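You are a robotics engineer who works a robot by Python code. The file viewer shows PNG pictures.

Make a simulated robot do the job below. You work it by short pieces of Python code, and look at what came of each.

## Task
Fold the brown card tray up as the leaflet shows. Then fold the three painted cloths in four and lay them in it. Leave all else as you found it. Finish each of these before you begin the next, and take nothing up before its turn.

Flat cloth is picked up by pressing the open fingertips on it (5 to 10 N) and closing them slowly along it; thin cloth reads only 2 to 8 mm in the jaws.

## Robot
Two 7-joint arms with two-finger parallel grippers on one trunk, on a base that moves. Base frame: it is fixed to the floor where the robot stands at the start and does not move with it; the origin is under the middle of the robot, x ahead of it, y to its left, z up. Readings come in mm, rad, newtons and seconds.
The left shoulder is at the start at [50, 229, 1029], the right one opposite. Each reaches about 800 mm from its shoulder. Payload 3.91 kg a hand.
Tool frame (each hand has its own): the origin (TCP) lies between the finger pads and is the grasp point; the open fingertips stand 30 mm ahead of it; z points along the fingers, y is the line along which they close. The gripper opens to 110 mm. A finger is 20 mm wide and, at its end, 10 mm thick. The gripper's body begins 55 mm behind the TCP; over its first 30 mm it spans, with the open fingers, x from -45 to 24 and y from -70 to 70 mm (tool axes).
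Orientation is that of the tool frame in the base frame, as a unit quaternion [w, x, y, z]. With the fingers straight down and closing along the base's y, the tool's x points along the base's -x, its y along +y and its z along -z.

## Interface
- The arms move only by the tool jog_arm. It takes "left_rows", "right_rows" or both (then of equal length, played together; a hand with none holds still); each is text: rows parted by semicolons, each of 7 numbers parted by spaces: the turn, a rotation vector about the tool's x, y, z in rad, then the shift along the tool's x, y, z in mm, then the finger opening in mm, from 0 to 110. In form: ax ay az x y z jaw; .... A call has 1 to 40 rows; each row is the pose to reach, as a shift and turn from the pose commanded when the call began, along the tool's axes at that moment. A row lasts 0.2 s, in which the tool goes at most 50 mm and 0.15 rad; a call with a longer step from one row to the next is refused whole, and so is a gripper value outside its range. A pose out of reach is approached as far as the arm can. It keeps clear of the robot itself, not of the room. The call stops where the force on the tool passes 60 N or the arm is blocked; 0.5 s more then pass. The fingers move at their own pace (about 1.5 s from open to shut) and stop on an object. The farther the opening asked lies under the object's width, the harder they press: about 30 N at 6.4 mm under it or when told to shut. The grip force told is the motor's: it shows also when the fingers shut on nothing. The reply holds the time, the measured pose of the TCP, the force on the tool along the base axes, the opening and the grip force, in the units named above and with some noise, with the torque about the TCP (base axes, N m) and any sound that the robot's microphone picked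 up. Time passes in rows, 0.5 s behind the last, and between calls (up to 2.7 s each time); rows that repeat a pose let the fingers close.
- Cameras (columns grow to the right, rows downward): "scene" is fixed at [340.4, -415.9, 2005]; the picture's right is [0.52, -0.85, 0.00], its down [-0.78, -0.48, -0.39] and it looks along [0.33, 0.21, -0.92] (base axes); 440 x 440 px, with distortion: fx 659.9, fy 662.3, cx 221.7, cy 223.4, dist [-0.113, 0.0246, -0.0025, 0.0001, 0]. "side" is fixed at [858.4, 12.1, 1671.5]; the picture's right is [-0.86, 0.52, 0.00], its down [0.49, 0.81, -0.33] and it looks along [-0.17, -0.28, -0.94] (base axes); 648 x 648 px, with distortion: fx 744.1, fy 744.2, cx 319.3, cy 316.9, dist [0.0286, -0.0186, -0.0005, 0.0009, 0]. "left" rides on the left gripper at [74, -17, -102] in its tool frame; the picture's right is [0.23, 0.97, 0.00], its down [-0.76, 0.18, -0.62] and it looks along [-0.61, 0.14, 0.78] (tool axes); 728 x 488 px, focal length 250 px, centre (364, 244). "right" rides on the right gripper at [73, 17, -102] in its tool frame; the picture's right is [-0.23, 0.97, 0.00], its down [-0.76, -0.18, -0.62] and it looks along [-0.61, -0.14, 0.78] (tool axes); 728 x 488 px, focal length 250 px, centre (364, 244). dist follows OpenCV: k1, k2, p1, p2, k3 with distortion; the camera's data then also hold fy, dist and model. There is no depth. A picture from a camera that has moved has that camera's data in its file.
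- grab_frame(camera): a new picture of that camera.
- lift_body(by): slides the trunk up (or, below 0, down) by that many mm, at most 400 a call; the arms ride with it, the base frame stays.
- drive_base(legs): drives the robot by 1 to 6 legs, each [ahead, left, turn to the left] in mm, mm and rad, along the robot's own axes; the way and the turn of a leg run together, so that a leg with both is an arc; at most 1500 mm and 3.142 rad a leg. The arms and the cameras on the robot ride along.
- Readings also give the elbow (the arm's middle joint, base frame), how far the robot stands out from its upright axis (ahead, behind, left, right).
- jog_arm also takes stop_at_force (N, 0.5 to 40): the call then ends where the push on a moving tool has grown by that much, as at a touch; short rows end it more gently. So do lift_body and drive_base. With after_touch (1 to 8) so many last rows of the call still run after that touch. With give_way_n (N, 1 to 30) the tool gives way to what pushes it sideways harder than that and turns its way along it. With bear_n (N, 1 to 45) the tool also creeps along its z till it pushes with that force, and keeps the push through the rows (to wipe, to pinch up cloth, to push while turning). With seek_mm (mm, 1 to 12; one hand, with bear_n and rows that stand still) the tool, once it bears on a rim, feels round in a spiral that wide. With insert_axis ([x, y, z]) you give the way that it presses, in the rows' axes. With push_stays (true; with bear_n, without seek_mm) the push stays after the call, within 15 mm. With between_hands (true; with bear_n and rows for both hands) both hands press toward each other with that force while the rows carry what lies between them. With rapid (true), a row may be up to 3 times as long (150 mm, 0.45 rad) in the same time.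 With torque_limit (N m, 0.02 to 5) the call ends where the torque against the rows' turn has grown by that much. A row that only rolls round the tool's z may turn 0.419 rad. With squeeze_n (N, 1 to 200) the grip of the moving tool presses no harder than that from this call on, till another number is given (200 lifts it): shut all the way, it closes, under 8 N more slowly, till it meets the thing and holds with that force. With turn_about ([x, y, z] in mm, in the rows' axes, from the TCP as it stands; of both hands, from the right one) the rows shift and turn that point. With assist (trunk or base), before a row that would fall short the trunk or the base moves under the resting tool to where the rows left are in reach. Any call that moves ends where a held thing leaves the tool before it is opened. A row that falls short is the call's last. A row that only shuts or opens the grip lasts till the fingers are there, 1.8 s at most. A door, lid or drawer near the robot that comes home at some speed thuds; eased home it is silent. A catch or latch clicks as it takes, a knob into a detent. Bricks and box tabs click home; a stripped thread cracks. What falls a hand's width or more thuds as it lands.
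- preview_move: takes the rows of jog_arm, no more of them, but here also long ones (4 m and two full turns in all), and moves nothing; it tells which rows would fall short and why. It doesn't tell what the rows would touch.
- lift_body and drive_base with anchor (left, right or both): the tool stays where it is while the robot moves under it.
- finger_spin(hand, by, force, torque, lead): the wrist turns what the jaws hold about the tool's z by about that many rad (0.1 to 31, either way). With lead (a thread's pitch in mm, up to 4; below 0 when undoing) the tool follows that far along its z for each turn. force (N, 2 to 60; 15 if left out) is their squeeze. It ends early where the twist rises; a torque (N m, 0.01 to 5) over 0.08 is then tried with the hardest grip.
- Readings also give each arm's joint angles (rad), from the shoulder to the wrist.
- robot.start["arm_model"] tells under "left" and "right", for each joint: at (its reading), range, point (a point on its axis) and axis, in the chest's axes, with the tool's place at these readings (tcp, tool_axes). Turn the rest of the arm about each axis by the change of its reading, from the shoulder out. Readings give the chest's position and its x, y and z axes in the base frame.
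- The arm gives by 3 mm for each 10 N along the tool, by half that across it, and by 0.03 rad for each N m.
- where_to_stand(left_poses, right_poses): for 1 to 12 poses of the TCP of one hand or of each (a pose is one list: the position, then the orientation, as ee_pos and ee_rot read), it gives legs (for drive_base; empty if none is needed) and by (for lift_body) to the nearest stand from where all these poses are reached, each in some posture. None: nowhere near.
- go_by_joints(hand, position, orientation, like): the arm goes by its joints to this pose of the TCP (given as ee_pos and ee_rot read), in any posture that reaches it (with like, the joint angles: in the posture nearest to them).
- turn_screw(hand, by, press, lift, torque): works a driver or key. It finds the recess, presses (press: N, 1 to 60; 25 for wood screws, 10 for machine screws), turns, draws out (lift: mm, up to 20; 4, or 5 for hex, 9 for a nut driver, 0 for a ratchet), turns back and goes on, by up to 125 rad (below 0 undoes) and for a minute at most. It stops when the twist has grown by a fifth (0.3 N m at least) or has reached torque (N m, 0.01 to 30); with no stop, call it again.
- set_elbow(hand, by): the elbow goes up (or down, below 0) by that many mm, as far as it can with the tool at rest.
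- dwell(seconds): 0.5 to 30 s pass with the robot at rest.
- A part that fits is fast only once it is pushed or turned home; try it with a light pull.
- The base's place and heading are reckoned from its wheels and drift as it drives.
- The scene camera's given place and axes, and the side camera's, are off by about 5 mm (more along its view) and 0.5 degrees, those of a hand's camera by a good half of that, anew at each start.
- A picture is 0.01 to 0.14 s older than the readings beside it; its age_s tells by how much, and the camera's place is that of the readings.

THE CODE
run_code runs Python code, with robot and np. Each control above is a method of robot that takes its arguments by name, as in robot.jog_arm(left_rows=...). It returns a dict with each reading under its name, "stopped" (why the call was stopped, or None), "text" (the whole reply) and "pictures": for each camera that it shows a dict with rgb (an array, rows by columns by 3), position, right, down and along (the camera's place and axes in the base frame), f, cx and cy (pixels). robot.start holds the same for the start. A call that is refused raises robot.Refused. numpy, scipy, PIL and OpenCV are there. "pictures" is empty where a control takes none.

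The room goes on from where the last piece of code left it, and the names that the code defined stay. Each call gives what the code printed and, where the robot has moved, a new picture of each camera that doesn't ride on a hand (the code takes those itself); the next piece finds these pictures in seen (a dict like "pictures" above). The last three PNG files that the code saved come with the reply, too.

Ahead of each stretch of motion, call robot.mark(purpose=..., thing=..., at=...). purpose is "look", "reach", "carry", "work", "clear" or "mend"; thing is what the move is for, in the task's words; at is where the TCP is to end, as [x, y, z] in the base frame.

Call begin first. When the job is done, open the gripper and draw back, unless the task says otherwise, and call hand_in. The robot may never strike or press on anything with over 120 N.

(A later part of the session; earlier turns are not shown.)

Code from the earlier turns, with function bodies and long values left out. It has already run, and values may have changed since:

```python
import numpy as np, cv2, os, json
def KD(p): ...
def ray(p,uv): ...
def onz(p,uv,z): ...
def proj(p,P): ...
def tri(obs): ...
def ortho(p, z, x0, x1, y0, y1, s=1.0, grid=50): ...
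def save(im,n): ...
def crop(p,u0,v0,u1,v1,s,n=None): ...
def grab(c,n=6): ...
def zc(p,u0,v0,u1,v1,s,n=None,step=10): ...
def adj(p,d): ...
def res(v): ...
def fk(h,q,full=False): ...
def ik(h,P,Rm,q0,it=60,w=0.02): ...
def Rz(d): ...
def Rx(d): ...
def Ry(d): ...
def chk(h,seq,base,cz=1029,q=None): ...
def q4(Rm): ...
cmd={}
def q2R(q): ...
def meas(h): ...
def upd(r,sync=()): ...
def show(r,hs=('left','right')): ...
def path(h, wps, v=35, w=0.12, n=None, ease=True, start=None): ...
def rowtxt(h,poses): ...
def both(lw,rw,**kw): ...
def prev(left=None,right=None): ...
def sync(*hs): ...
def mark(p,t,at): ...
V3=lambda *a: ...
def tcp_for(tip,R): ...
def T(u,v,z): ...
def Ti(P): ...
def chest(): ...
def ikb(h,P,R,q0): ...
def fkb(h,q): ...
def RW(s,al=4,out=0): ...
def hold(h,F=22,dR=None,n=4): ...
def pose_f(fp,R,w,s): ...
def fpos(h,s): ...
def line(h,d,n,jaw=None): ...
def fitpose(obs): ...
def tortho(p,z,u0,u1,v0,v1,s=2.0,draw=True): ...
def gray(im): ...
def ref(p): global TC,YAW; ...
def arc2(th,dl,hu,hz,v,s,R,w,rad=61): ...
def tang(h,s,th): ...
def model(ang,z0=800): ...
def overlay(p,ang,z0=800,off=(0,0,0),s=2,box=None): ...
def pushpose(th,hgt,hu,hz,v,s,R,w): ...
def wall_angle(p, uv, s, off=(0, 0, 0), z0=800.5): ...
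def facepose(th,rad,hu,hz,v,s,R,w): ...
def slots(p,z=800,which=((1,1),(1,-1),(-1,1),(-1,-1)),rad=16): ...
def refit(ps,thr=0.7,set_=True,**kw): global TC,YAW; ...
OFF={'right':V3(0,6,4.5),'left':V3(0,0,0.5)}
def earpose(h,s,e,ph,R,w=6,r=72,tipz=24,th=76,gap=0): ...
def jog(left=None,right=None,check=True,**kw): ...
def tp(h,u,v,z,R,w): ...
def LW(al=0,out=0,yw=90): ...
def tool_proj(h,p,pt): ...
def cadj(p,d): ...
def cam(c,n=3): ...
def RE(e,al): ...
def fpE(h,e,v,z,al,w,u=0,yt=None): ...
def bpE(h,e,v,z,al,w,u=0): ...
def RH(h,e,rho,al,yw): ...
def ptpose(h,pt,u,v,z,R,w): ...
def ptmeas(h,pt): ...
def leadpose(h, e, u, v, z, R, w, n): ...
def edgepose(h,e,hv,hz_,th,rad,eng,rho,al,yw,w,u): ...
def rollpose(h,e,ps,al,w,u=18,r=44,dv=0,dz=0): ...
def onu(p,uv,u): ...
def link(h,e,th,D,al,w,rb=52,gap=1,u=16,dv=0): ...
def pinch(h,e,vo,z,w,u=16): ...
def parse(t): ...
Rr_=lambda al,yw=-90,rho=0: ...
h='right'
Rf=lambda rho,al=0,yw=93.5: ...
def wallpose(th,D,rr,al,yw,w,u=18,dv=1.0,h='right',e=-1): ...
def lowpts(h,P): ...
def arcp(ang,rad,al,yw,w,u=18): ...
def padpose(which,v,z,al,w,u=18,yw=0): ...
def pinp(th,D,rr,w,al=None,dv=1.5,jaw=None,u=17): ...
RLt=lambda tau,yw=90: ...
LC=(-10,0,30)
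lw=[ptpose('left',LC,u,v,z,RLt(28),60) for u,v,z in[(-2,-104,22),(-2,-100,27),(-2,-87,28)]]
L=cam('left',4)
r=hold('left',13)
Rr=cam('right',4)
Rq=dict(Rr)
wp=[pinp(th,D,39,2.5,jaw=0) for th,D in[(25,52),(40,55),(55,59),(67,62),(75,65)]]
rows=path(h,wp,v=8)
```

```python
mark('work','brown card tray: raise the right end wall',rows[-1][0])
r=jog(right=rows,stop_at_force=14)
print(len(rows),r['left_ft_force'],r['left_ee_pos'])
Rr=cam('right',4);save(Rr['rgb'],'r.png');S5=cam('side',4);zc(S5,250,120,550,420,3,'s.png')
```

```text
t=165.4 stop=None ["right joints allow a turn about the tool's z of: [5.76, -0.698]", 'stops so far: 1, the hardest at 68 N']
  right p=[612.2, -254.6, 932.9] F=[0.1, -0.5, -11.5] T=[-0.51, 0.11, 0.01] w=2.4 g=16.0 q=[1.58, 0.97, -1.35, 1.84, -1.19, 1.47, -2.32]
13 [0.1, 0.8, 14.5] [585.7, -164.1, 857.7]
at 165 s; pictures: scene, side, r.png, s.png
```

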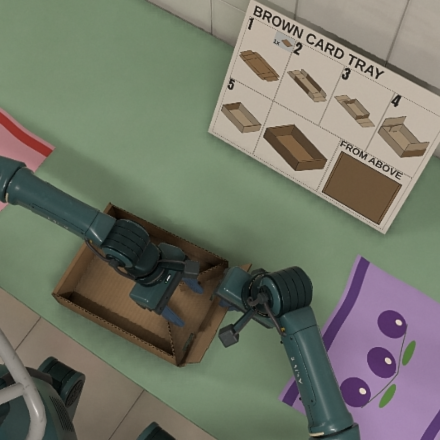

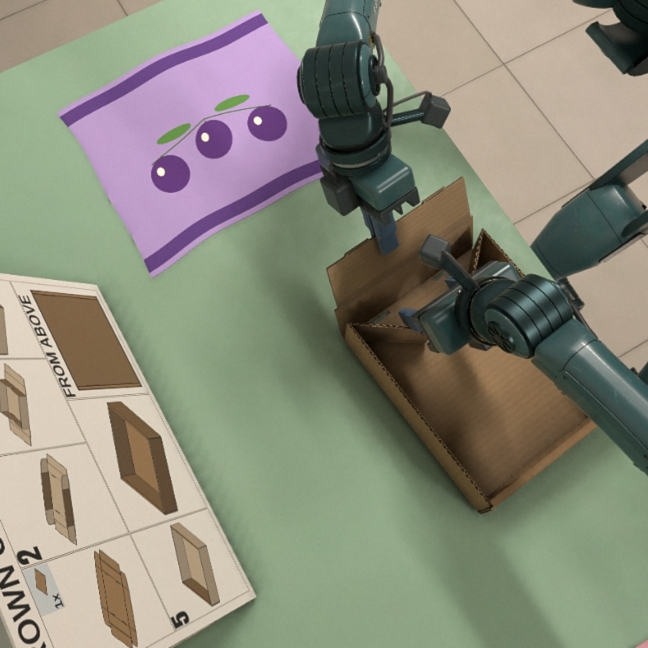

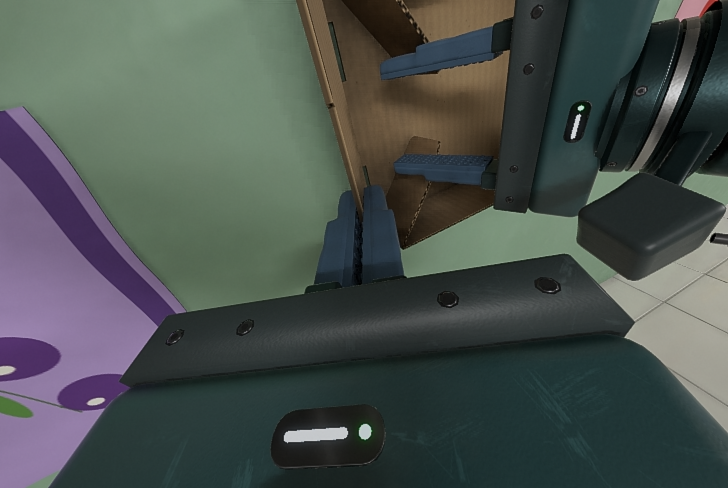

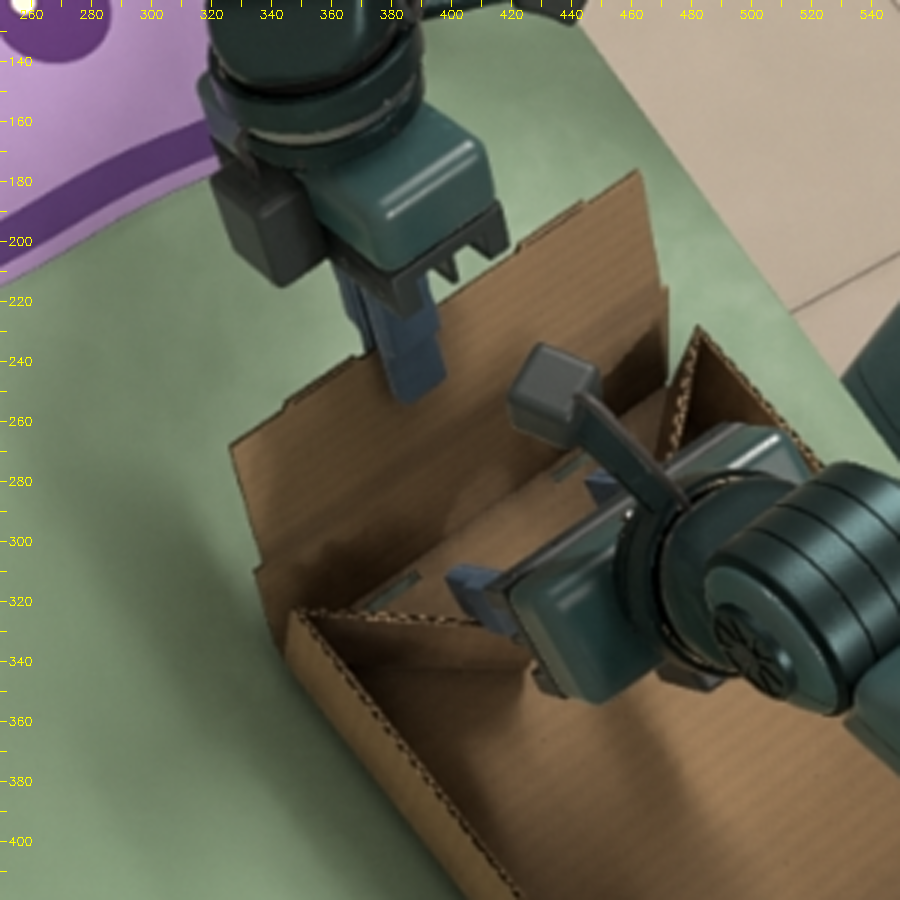

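```python
def sh(P,d,jaw=None): return (P[0]+np.array(d,float),P[1],P[2] if jaw is None else jaw)
rows=path(h,[sh(pinp(63,65,39,2.5,jaw=0),(0,0,-2.5)),sh(pinp(52,64,39,2.5,jaw=0),(0,0,-2))],v=8)
rows+=[sh(rows[-1],(0,0,0),16)]
mark('clear','brown card tray: let the raised end wall stand',rows[-1][0])
r=jog(right=rows,squeeze_n=200)
def wq(th,D,rr,off,dv=1.0):
    t,d=np.radians(th),np.radians(D);m=(t+d)/2
    H2=np.array([127.3+dv,-1.25])+64.6*np.array([np.cos(t),np.sin(t)])+5.3*np.array([np.cos(m),np.sin(m)])
    return H2+rr*np.array([np.cos(d),np.sin(d)])+off*np.array([np.sin(d),-np.cos(d)])
rw=[padpose('B',*wq(52,64,70,-9),26,30,16),padpose('B',*wq(52,64,72,12),26,56,16)]
lw=[ptpose('left',LC,-2,-76,62,RLt(28),60),ptpose('left',LC,-2,-45,82,RLt(25),56),tp('left',-2,15,55,RLt(21),52),tp('left',-2,30,20,RLt(20),50)]
mark('reach','brown card tray: hold the floor again, right finger behind the inner wall',rw[-1][0])
r=jog(**both(lw,rw,v=26));sync('left')
print(ptmeas('left',LC).round(1))
Rr=cam('right',4);save(Rr['rgb'],'r.png');S5=cam('side',6);zc(S5,280,150,520,390,4,'s.png');Sc=cam('scene',8);zc(Sc,160,250,300,390,6,'sc.png')
```

```text
t=166.9 stop=None ["right joints allow a turn about the tool's z of: [5.585, -0.524]", 'stops so far: 1, the hardest at 68 N']
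  right p=[615.0, -279.4, 919.3] F=[0.1, -0.4, 0.2] T=[-0.06, 0.04, 0.0] w=15.8 g=0.1 q=[1.53, 1.03, -1.34, 1.83, -1.18, 1.46, -2.41]
  ! left off by [-0.3  0.3 -6.4]
t=169.2 stop=None ["left joints allow a turn about the tool's z of: [2.793, -3.665]", "right joints allow a turn about the tool's z of: [5.585, -0.524]", 'stops so far: 1, the hardest at 68 N']
  left p=[576.1, -40.5, 842.8] F=[0.0, 0.3, -0.1] T=[-0.03, 0.02, 0.0] w=50.0 g=0.1 q=[1.75, 0.58, -1.81, 1.98, -1.43, 1.04, -0.15]
  right p=[618.1, -329.0, 931.6] F=[0.0, 0.0, 0.3] T=[-0.05, 0.04, 0.01] w=54.4 g=0.0 q=[1.56, 1.12, -1.34, 1.76, -1.14, 1.54, -2.54]
[-2.4 39.9 10.2]
at 169 s; pictures: scene, side, r.png, s.png, sc.png
```

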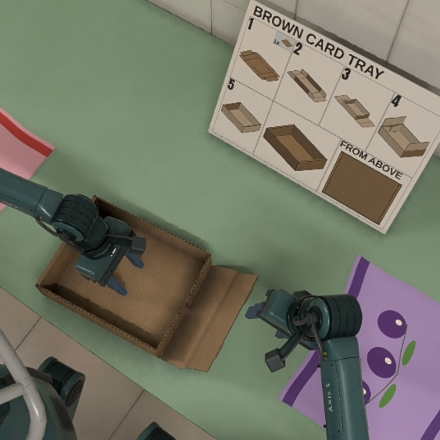

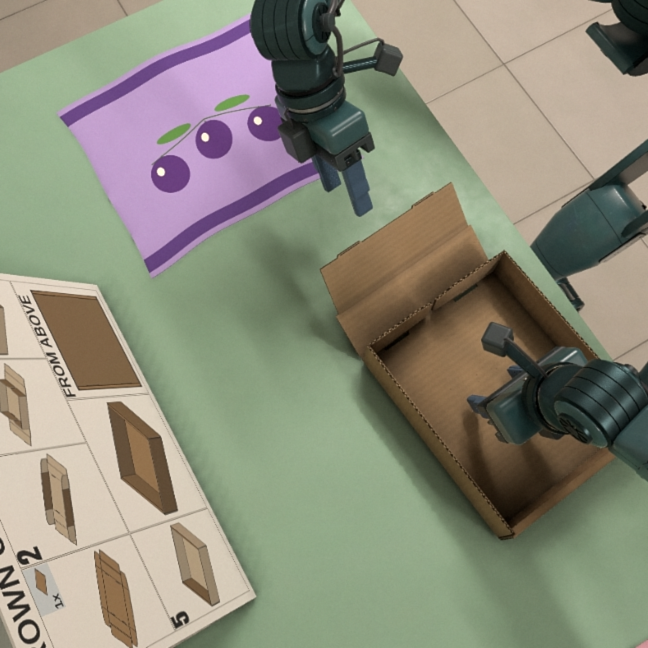

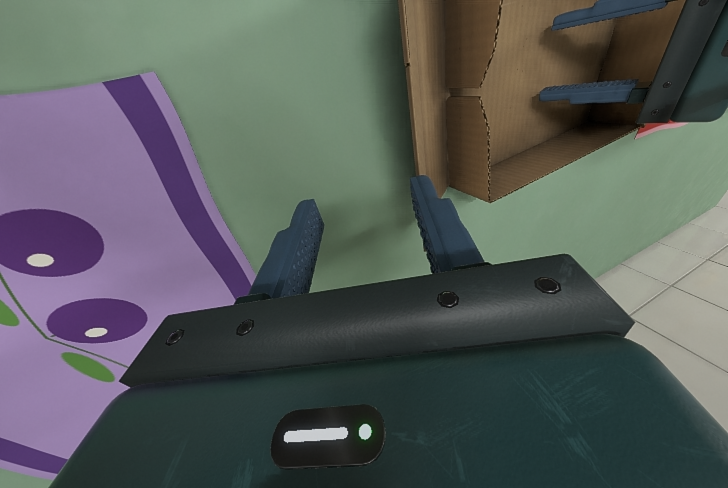

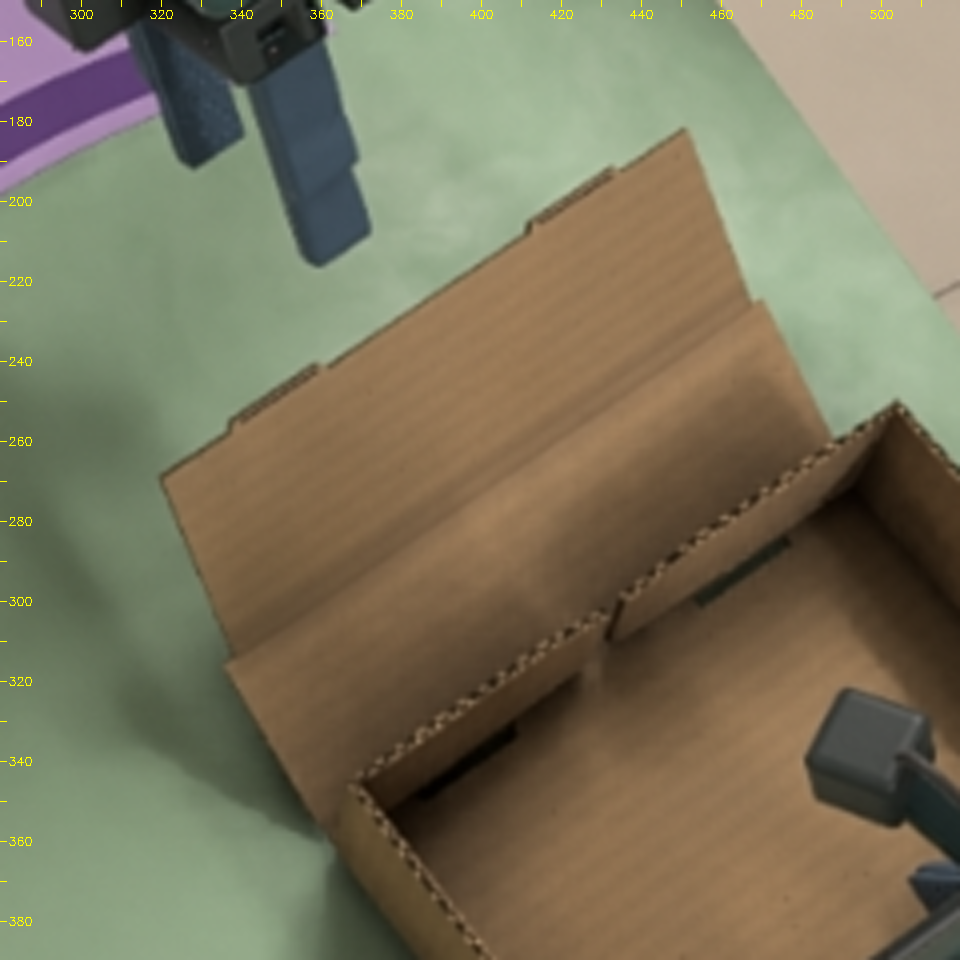

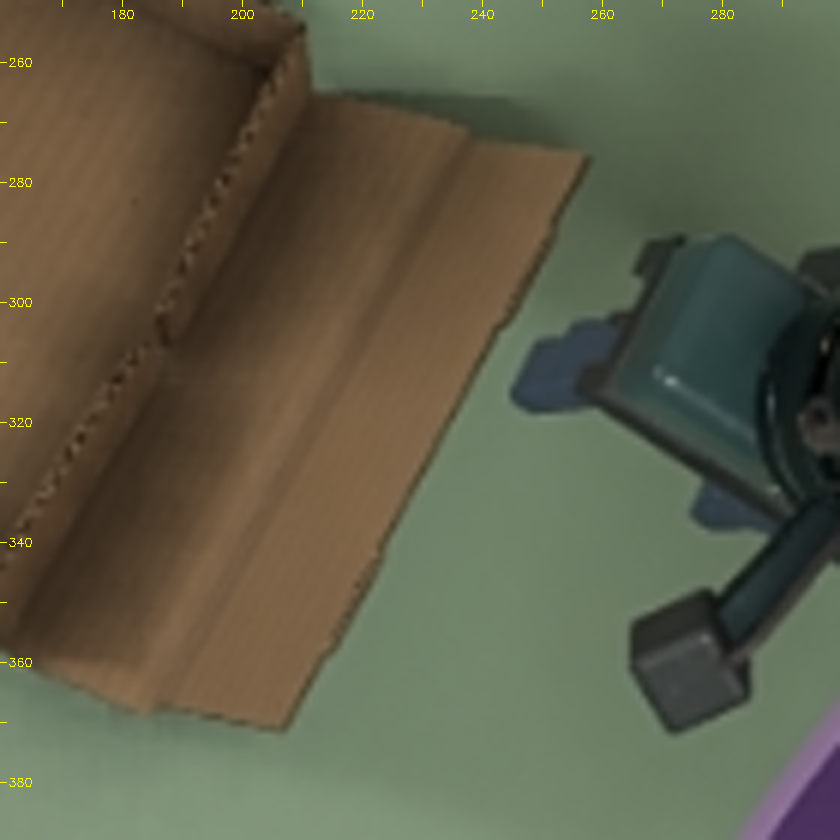

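```python
Rr=cam('right',6);Rq=dict(Rr);Rq['position']=np.array(Rr['position'])-OFF['right']
pts={'free+':((320,269),None,(258,275.7)),'free-':((451,182),None,(207,371.5)),'top+':((336,316),None,(237.5,271)),'top-':((470,225),None,(184,368.5)),'ear+hinge':((367,345.5),(491,201),(209.5,254)),'hinge+':((362,360),(449,187),(211,265))}
for k,(a,b,c) in pts.items():
    o=[(S5,a)]+([(Rq,b)] if b else [])+([(Sc,c)] if c else [])
    X,e=tri(o);print(k,(Ti(X)-[0,0,800]).round(1),e)
save(tortho(S5,800,-160,160,-200,200,2.5,draw=False),'s.png')
L=cam('left',6);save(L['rgb'],'l.png')
```

```text
free+ [  89.9 -187.6   86.2] [0.2, 0.2]
free- [-102.2 -187.8   85. ] [0.0, 0.0]
top+ [  97.1 -144.2   35.2] [0.3, 0.3]
top- [-108.7 -144.    33.9] [0.5, 0.5]
ear+hinge [ 94.5 -87.5  60.9] [1.0, 0.2, 0.8]
hinge+ [ 96.5 -89.    0.3] [0.9, 1.1, 1.9]
at 169 s; pictures: s.png, l.png
```

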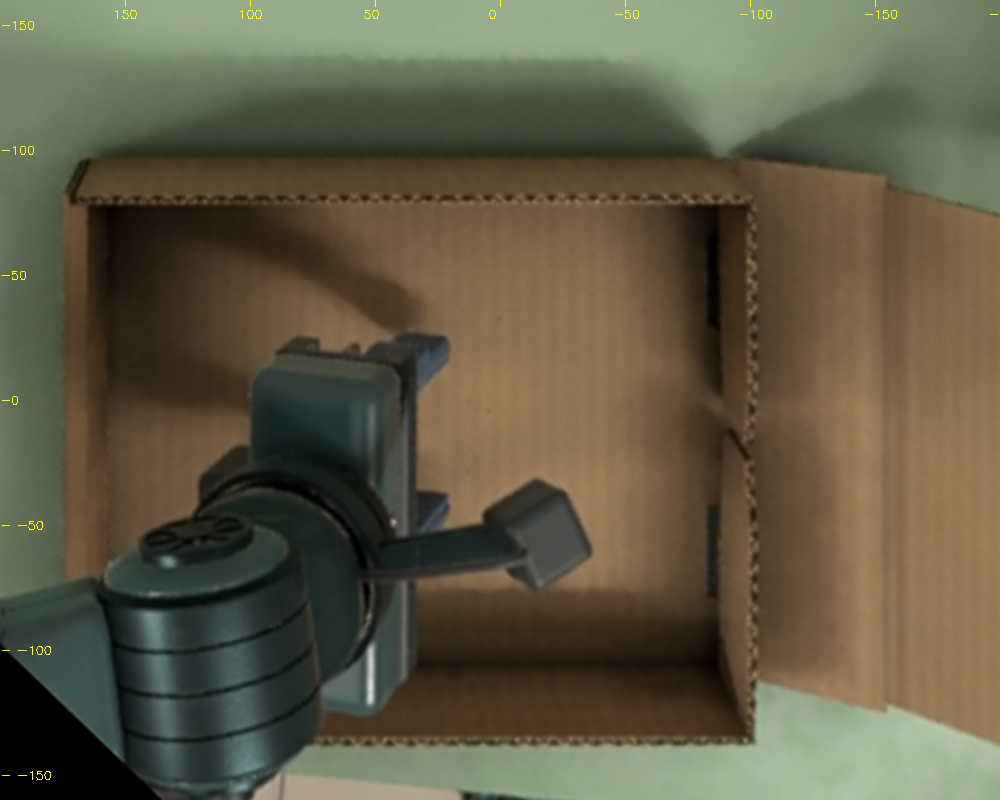

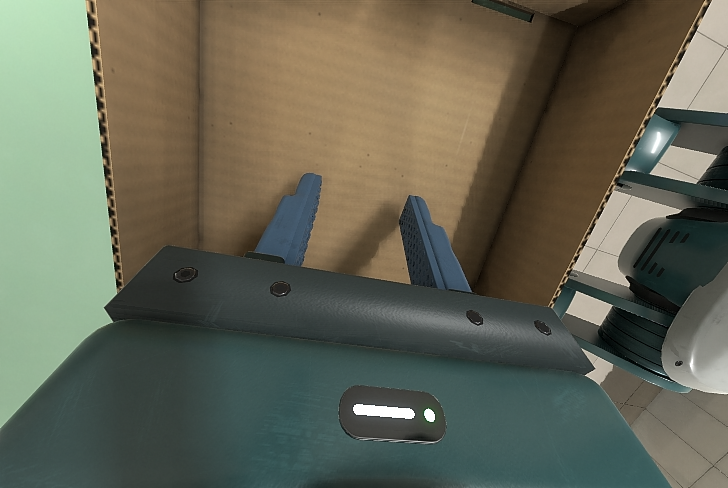

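```python
TC=T(-6.4,37.6,0);TC[2]=0;print(TC)
Rb=RH(h,-1,0,26,0)
bk=lambda v,z,w=64: ptpose(h,(0,w/2+10,30),16,-v,z,Rb,w)
print(ptmeas(h,(0,54.4/2+10,30)).round(1),ptmeas('left',LC).round(1))
rw=[bk(238,92,60),bk(227,72)]
lw=[tp('left',0,22,12,RLt(20),50),ptpose('left',LC,0,38,2,RLt(20),50)]
mark('reach','brown card tray: hold the floor again, right finger behind the inner wall',rw[-1][0])
r=jog(**both(lw,rw,v=16))
r=hold('left',22);print(ptmeas('left',LC).round(1))
LK=lambda *a,**k: link(h,-1,*a,dv=1.0,**k)
wp=[bk(*wq(43,62,47,1.25)),bk(*wq(51,78,49,1.25))]+[LK(th,D,26,64,rb=50) for th,D in[(57,89),(62,95),(68,102),(75,112)]]
rows=path(h,wp,v=13)
mark('work','brown card tray: raise the right end wall and roll its inner wall over',rows[-1][0])
r=jog(right=rows)
Rr=cam('right',4);save(Rr['rgb'],'r.png');S5=cam('side',6);zc(S5,280,150,520,390,4,'s.png');Sc=cam('scene',8);zc(Sc,140,230,280,370,6,'sc.png')
```

```text
[574.87086874 -49.35946563   0.        ]
[  21.1 -241.4  117.1] [ 4.   2.3 10.2]
t=170.8 stop=None ["left joints allow a turn about the tool's z of: [2.793, -3.665]", "right joints allow a turn about the tool's z of: [5.585, -0.349]", 'stops so far: 1, the hardest at 68 N']
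  left p=[569.4, -4.2, 834.9] F=[-0.1, 0.2, -0.1] T=[-0.02, -0.01, 0.01] w=50.0 g=0.1 q=[1.76, 0.71, -1.85, 2.05, -1.44, 1.02, -0.21]
  right p=[609.9, -318.0, 884.7] F=[0.0, 0.0, 0.2] T=[-0.05, 0.03, 0.01] w=64.4 g=0.1 q=[1.47, 1.14, -1.37, 1.83, -1.2, 1.42, -2.54]
t=171.8 stop=None ["left joints allow a turn about the tool's z of: [2.793, -3.491]", 'stops so far: 1, the hardest at 68 N']
  left p=[569.4, -4.2, 831.9] F=[-2.0, 3.7, 22.2] T=[0.07, 0.27, -0.03] w=50.2 g=0.3 q=[1.75, 0.71, -1.85, 2.05, -1.44, 1.02, -0.22]
[ 0.2 38.6 -0.7]
  ! right off by [-3.2  1.   0.7]
t=175.0 stop=None ["right joints allow a turn about the tool's z of: [5.76, -0.698]", 'stops so far: 1, the hardest at 68 N']
  right p=[600.9, -218.7, 927.0] F=[-0.3, -1.0, 1.0] T=[0.03, 0.04, 0.02] w=64.4 g=0.1 q=[1.57, 0.92, -1.36, 1.9, -1.21, 1.4, -2.23]
at 175 s; pictures: scene, side, r.png, s.png, sc.png
```

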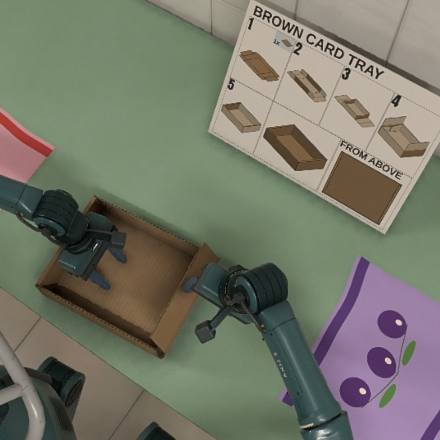

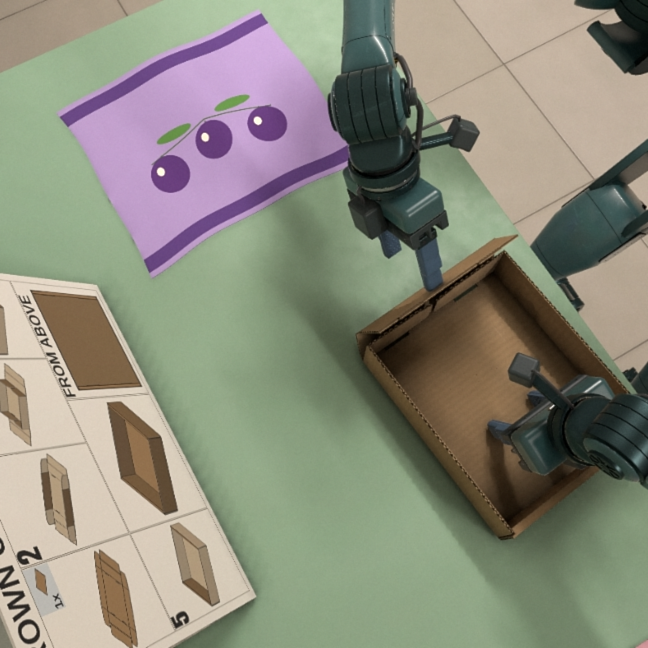

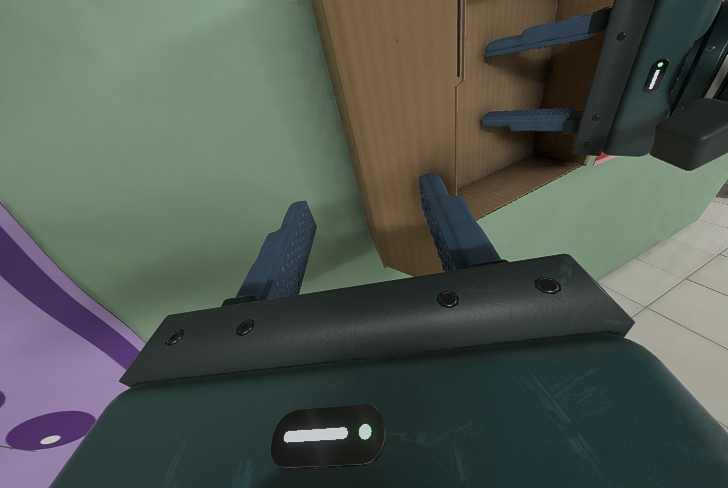

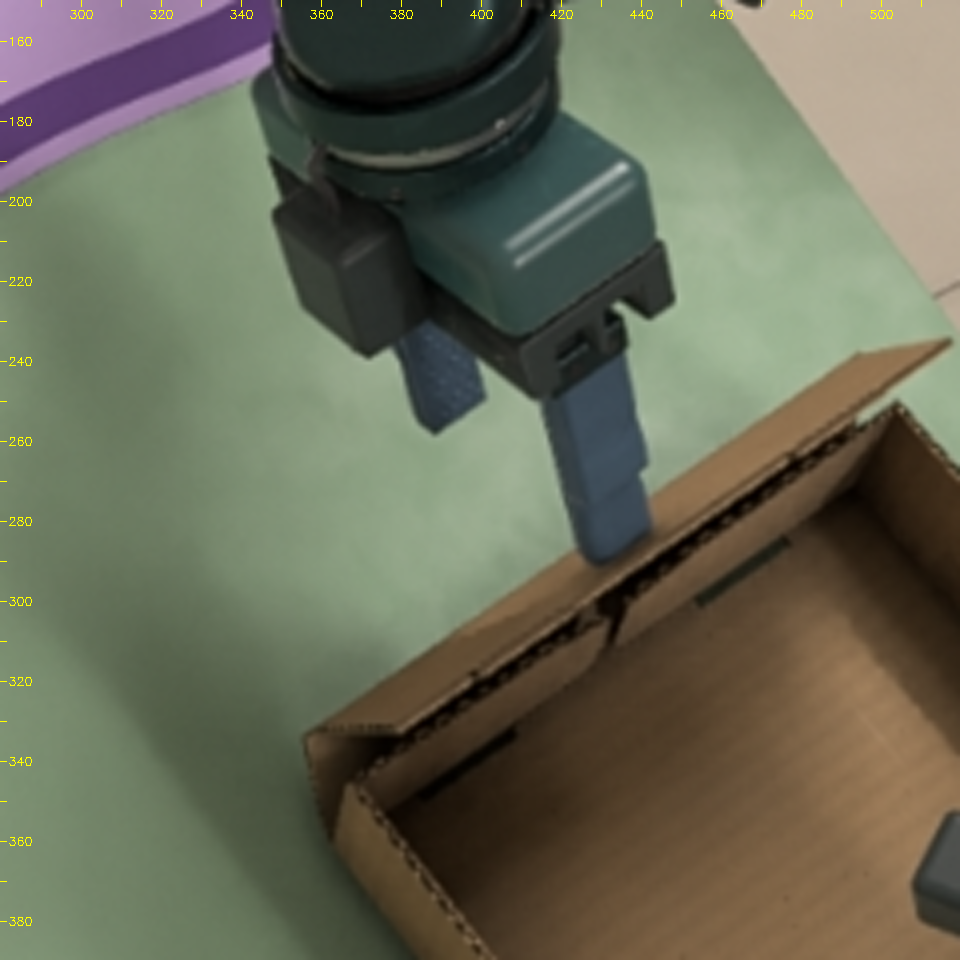

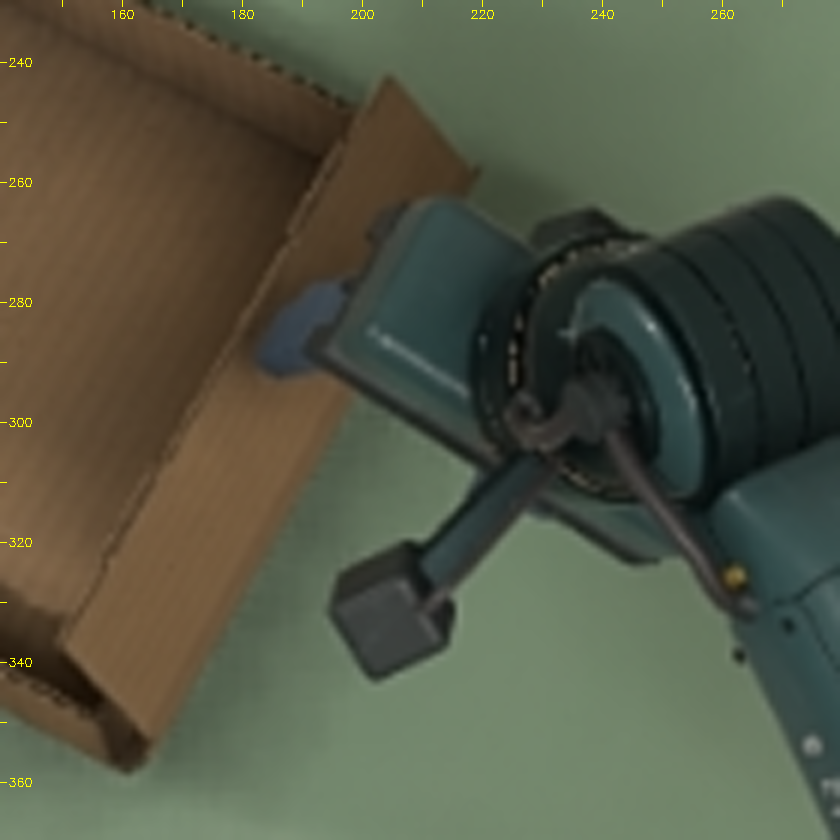

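```python
pts={'free+':((379,333),(204.5,242)),'free-':((517,235),(150,337)),'top+':((356,334),(219,258))}
for k,(a,c) in pts.items():
    X,e=tri([(S5,a),(Sc,c)]);print(k,(Ti(X)-[0,0,800]).round(1),e)
print(ptmeas(h,(0,42.2,30)).round(1),wq(75,112,62,0),wq(75,112,0,0))
wp=[LK(th,D,26,w_,rb=50 if D<154 else 52) for th,D,w_ in[(80,125,64),(81,139,63),(81,153,61),(81,166,58)]]
rows=path(h,wp,v=10)
mark('work','brown card tray: roll the right inner wall over the ears',rows[-1][0])
r=jog(right=rows,stop_at_force=12)
Rr=cam('right',4);save(Rr['rgb'],'r.png');S5=cam('side',6);zc(S5,300,170,540,410,4,'s.png');Sc=cam('scene',8);zc(Sc,120,230,260,370,6,'sc.png')
```

```text
free+ [  96.8 -117.4  121.4] [0.3, 0.3]
free- [ -95.2 -118.5  122.9] [0.3, 0.3]
top+ [ 102.7 -143.9   59.6] [0.8, 0.8]
[  12.  -125.6  114.7] [121.47054426 123.92432179] [144.69615305  66.43892281]
  ! right off by [-3.3  1.2  2.6]
t=177.5 stop=None ["right joints allow a turn about the tool's z of: [5.76, -0.873]", 'stops so far: 1, the hardest at 68 N']
  right p=[597.5, -174.8, 899.7] F=[0.5, 0.3, 4.0] T=[0.08, 0.02, -0.01] w=59.0 g=0.5 q=[1.52, 0.82, -1.4, 1.92, -1.3, 1.32, -2.13]
at 178 s; pictures: scene, side, r.png, s.png, sc.png
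```

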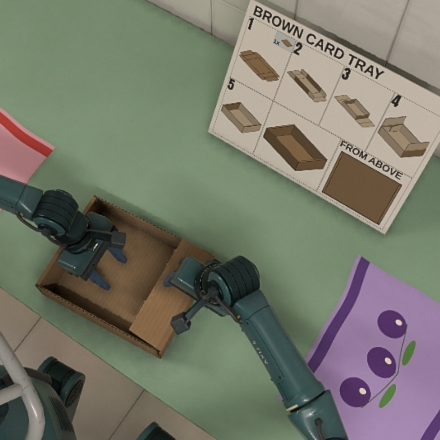

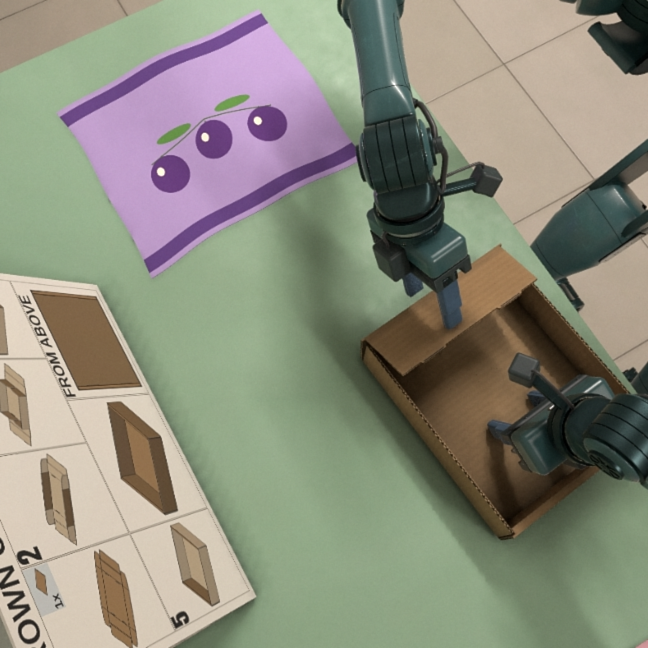

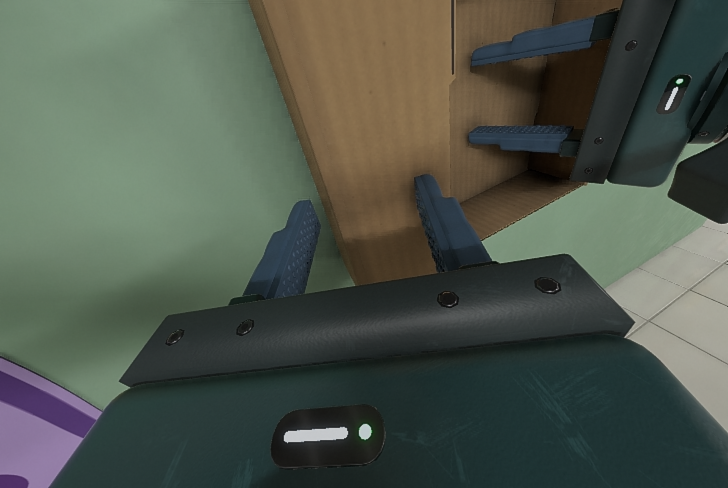

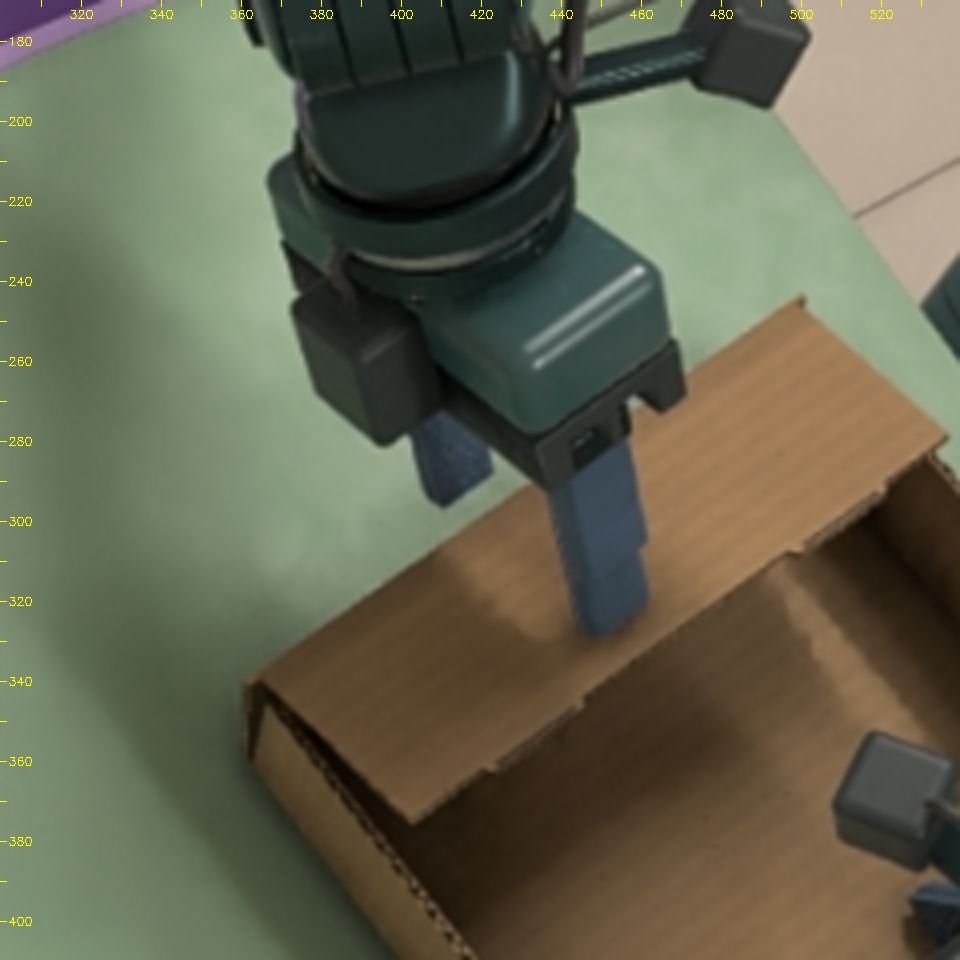

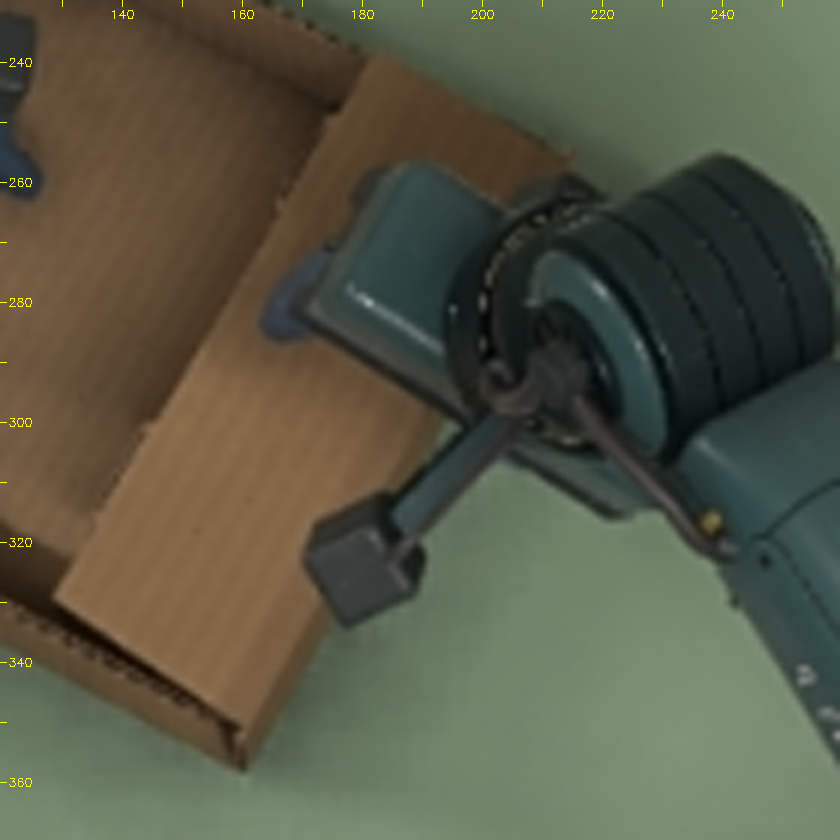

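```python
wp=[LK(81,178,24,54)]+[LK(th,D,al,None,gap=1.5) for th,D,al in[(82,190,20),(83,202,16),(84,214,12),(85,226,8),(86,236,5)]]
print([round(x[2],1) for x in wp])
rows=path(h,wp,v=8)
mark('work','brown card tray: roll the right inner wall over the ears',rows[-1][0])
r=jog(right=rows,stop_at_force=9)
w_=r['right_grip_width'];print(ptmeas(h,(0,w_/2,30)).round(1),ptmeas(h,(0,-w_/2,30)).round(1))
Rr=cam('right',4);save(Rr['rgb'],'r.png');S5=cam('side',6);zc(S5,300,170,540,410,4,'s.png');Sc=cam('scene',8);zc(Sc,120,230,260,370,6,'sc.png')
```

```text
[54, np.float64(48.4), np.float64(45.2), np.float64(40.8), np.float64(35.2), np.float64(30.0)]
t=179.6 stop=stopped in row 6 (right hand): the force on the tool changed by as much as was asked; the commanded pose now lies on the row's line, as far along as the tool got ["right joints allow a turn about the tool's z of: [5.061, -0.873]", 'stops so far: 1, the hardest at 68 N', "stopped in row 6 (right hand): the force on the tool changed by as much as was asked; the commanded pose now lies on the row's line, as far along as the tool got"]
  right p=[596.2, -164.9, 876.1] F=[0.3, -6.0, -1.2] T=[-0.08, 0.07, -0.13] w=29.9 g=6.5 q=[1.62, 0.66, -1.53, 1.9, -1.43, 1.44, -1.99]
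[  11.8 -102.    45.3] [  12.2 -131.3   39.2]
at 180 s; pictures: scene, side, r.png, s.png, sc.png
```

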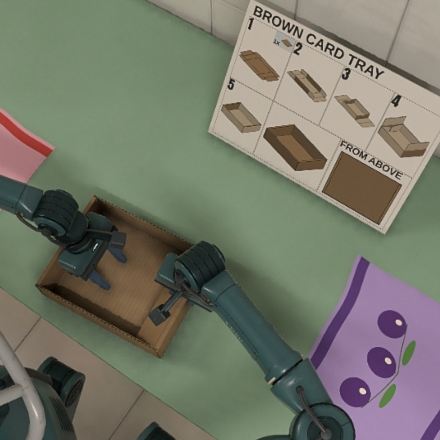

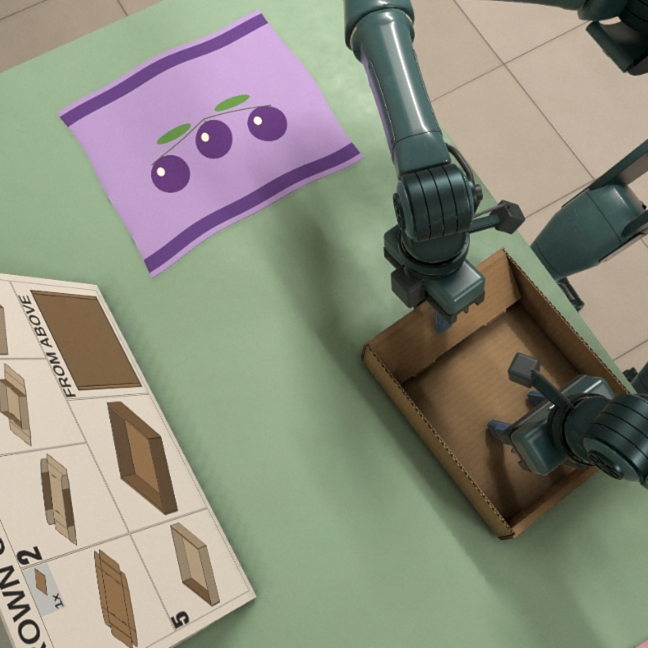

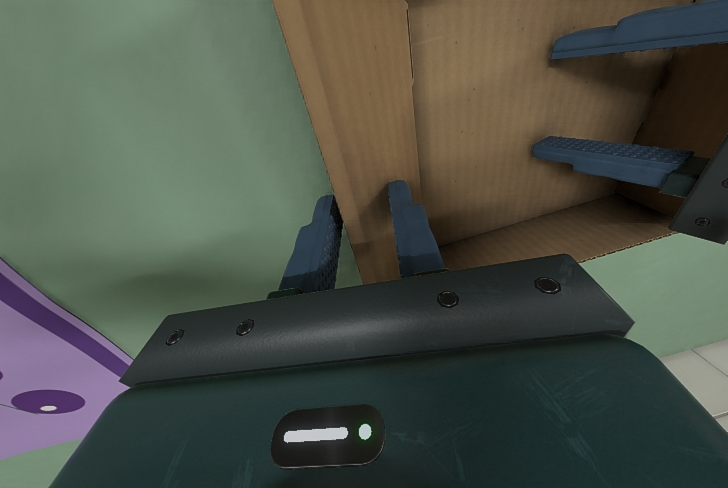

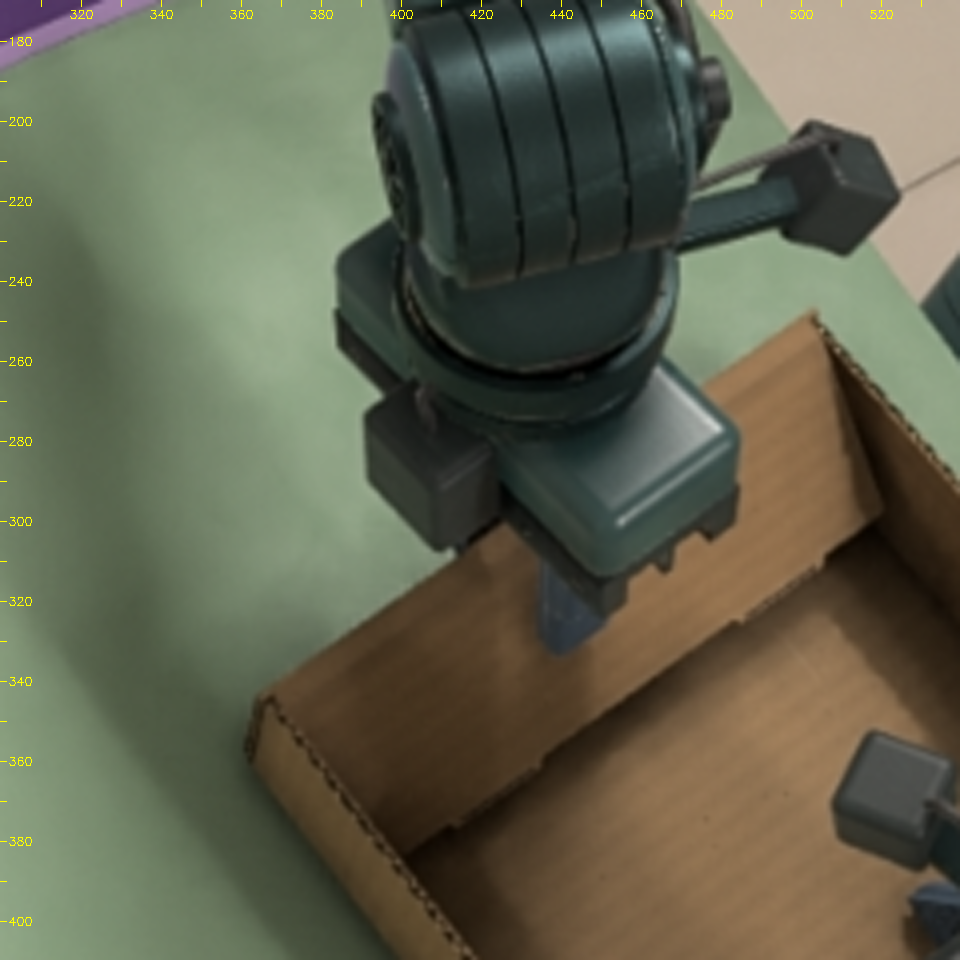

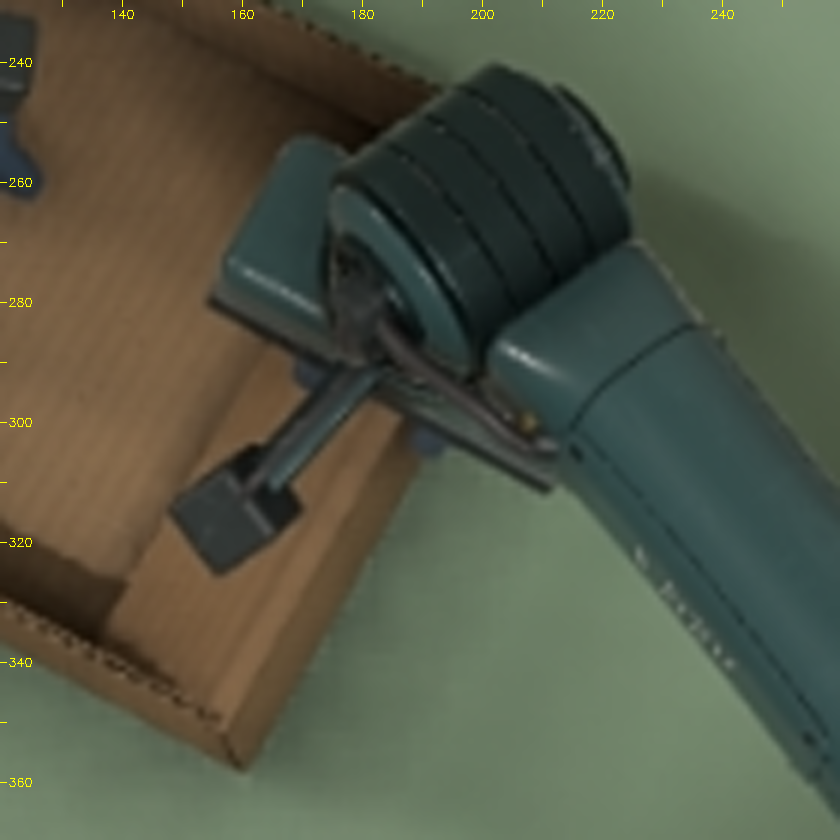

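```python
cmd[h][2]=30
wp=[padpose('A',133,27,6,33,14),padpose('A',133,14,1,33,14),padpose('A',133,3.5,0,33,14)]
rows=path(h,wp,v=8)
mark('work','brown card tray: press the right inner wall out against the ears',rows[-1][0])
r=jog(right=rows,stop_at_force=12)
w_=r['right_grip_width'];print(ptmeas(h,(0,w_/2,30)).round(1),ptmeas(h,(0,-w_/2,30)).round(1))
if not r['stopped']:
    R0r=RH(h,-1,0,0,0)
    rows=[tp(h,14,-v,3.5,R0r,j) for v,j in[(120,31),(123.5,26),(126,19),(126.6,0),(126.6,0)]]
    r=jog(right=rows,squeeze_n=28)
    w_=r['right_grip_width'];print(ptmeas(h,(0,w_/2,30)).round(1),ptmeas(h,(0,-w_/2,30)).round(1))
Rr=cam('right',4);save(Rr['rgb'],'r.png');S5=cam('side',6);zc(S5,300,170,540,410,4,'s.png')
```

```text
t=180.8 stop=stopped in row 3 (right hand): the force on the tool changed by as much as was asked; the commanded pose now lies on the row's line, as far along as the tool got ["right joints allow a turn about the tool's z of: [5.411, -1.047]", 'stops so far: 1, the hardest at 68 N', "stopped in row 3 (right hand): the force on the tool changed by as much as was asked; the commanded pose now lies on the row's line, as far along as the tool got"]
  right p=[596.7, -161.5, 875.3] F=[-0.3, -1.1, 1.6] T=[0.03, 0.03, -0.03] w=33.4 g=1.3 q=[1.64, 0.62, -1.55, 1.89, -1.45, 1.48, -1.95]
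[ 13.  -98.6  43.5] [  13.1 -131.7   38.7]
at 181 s; pictures: scene, side, r.png, s.png
```

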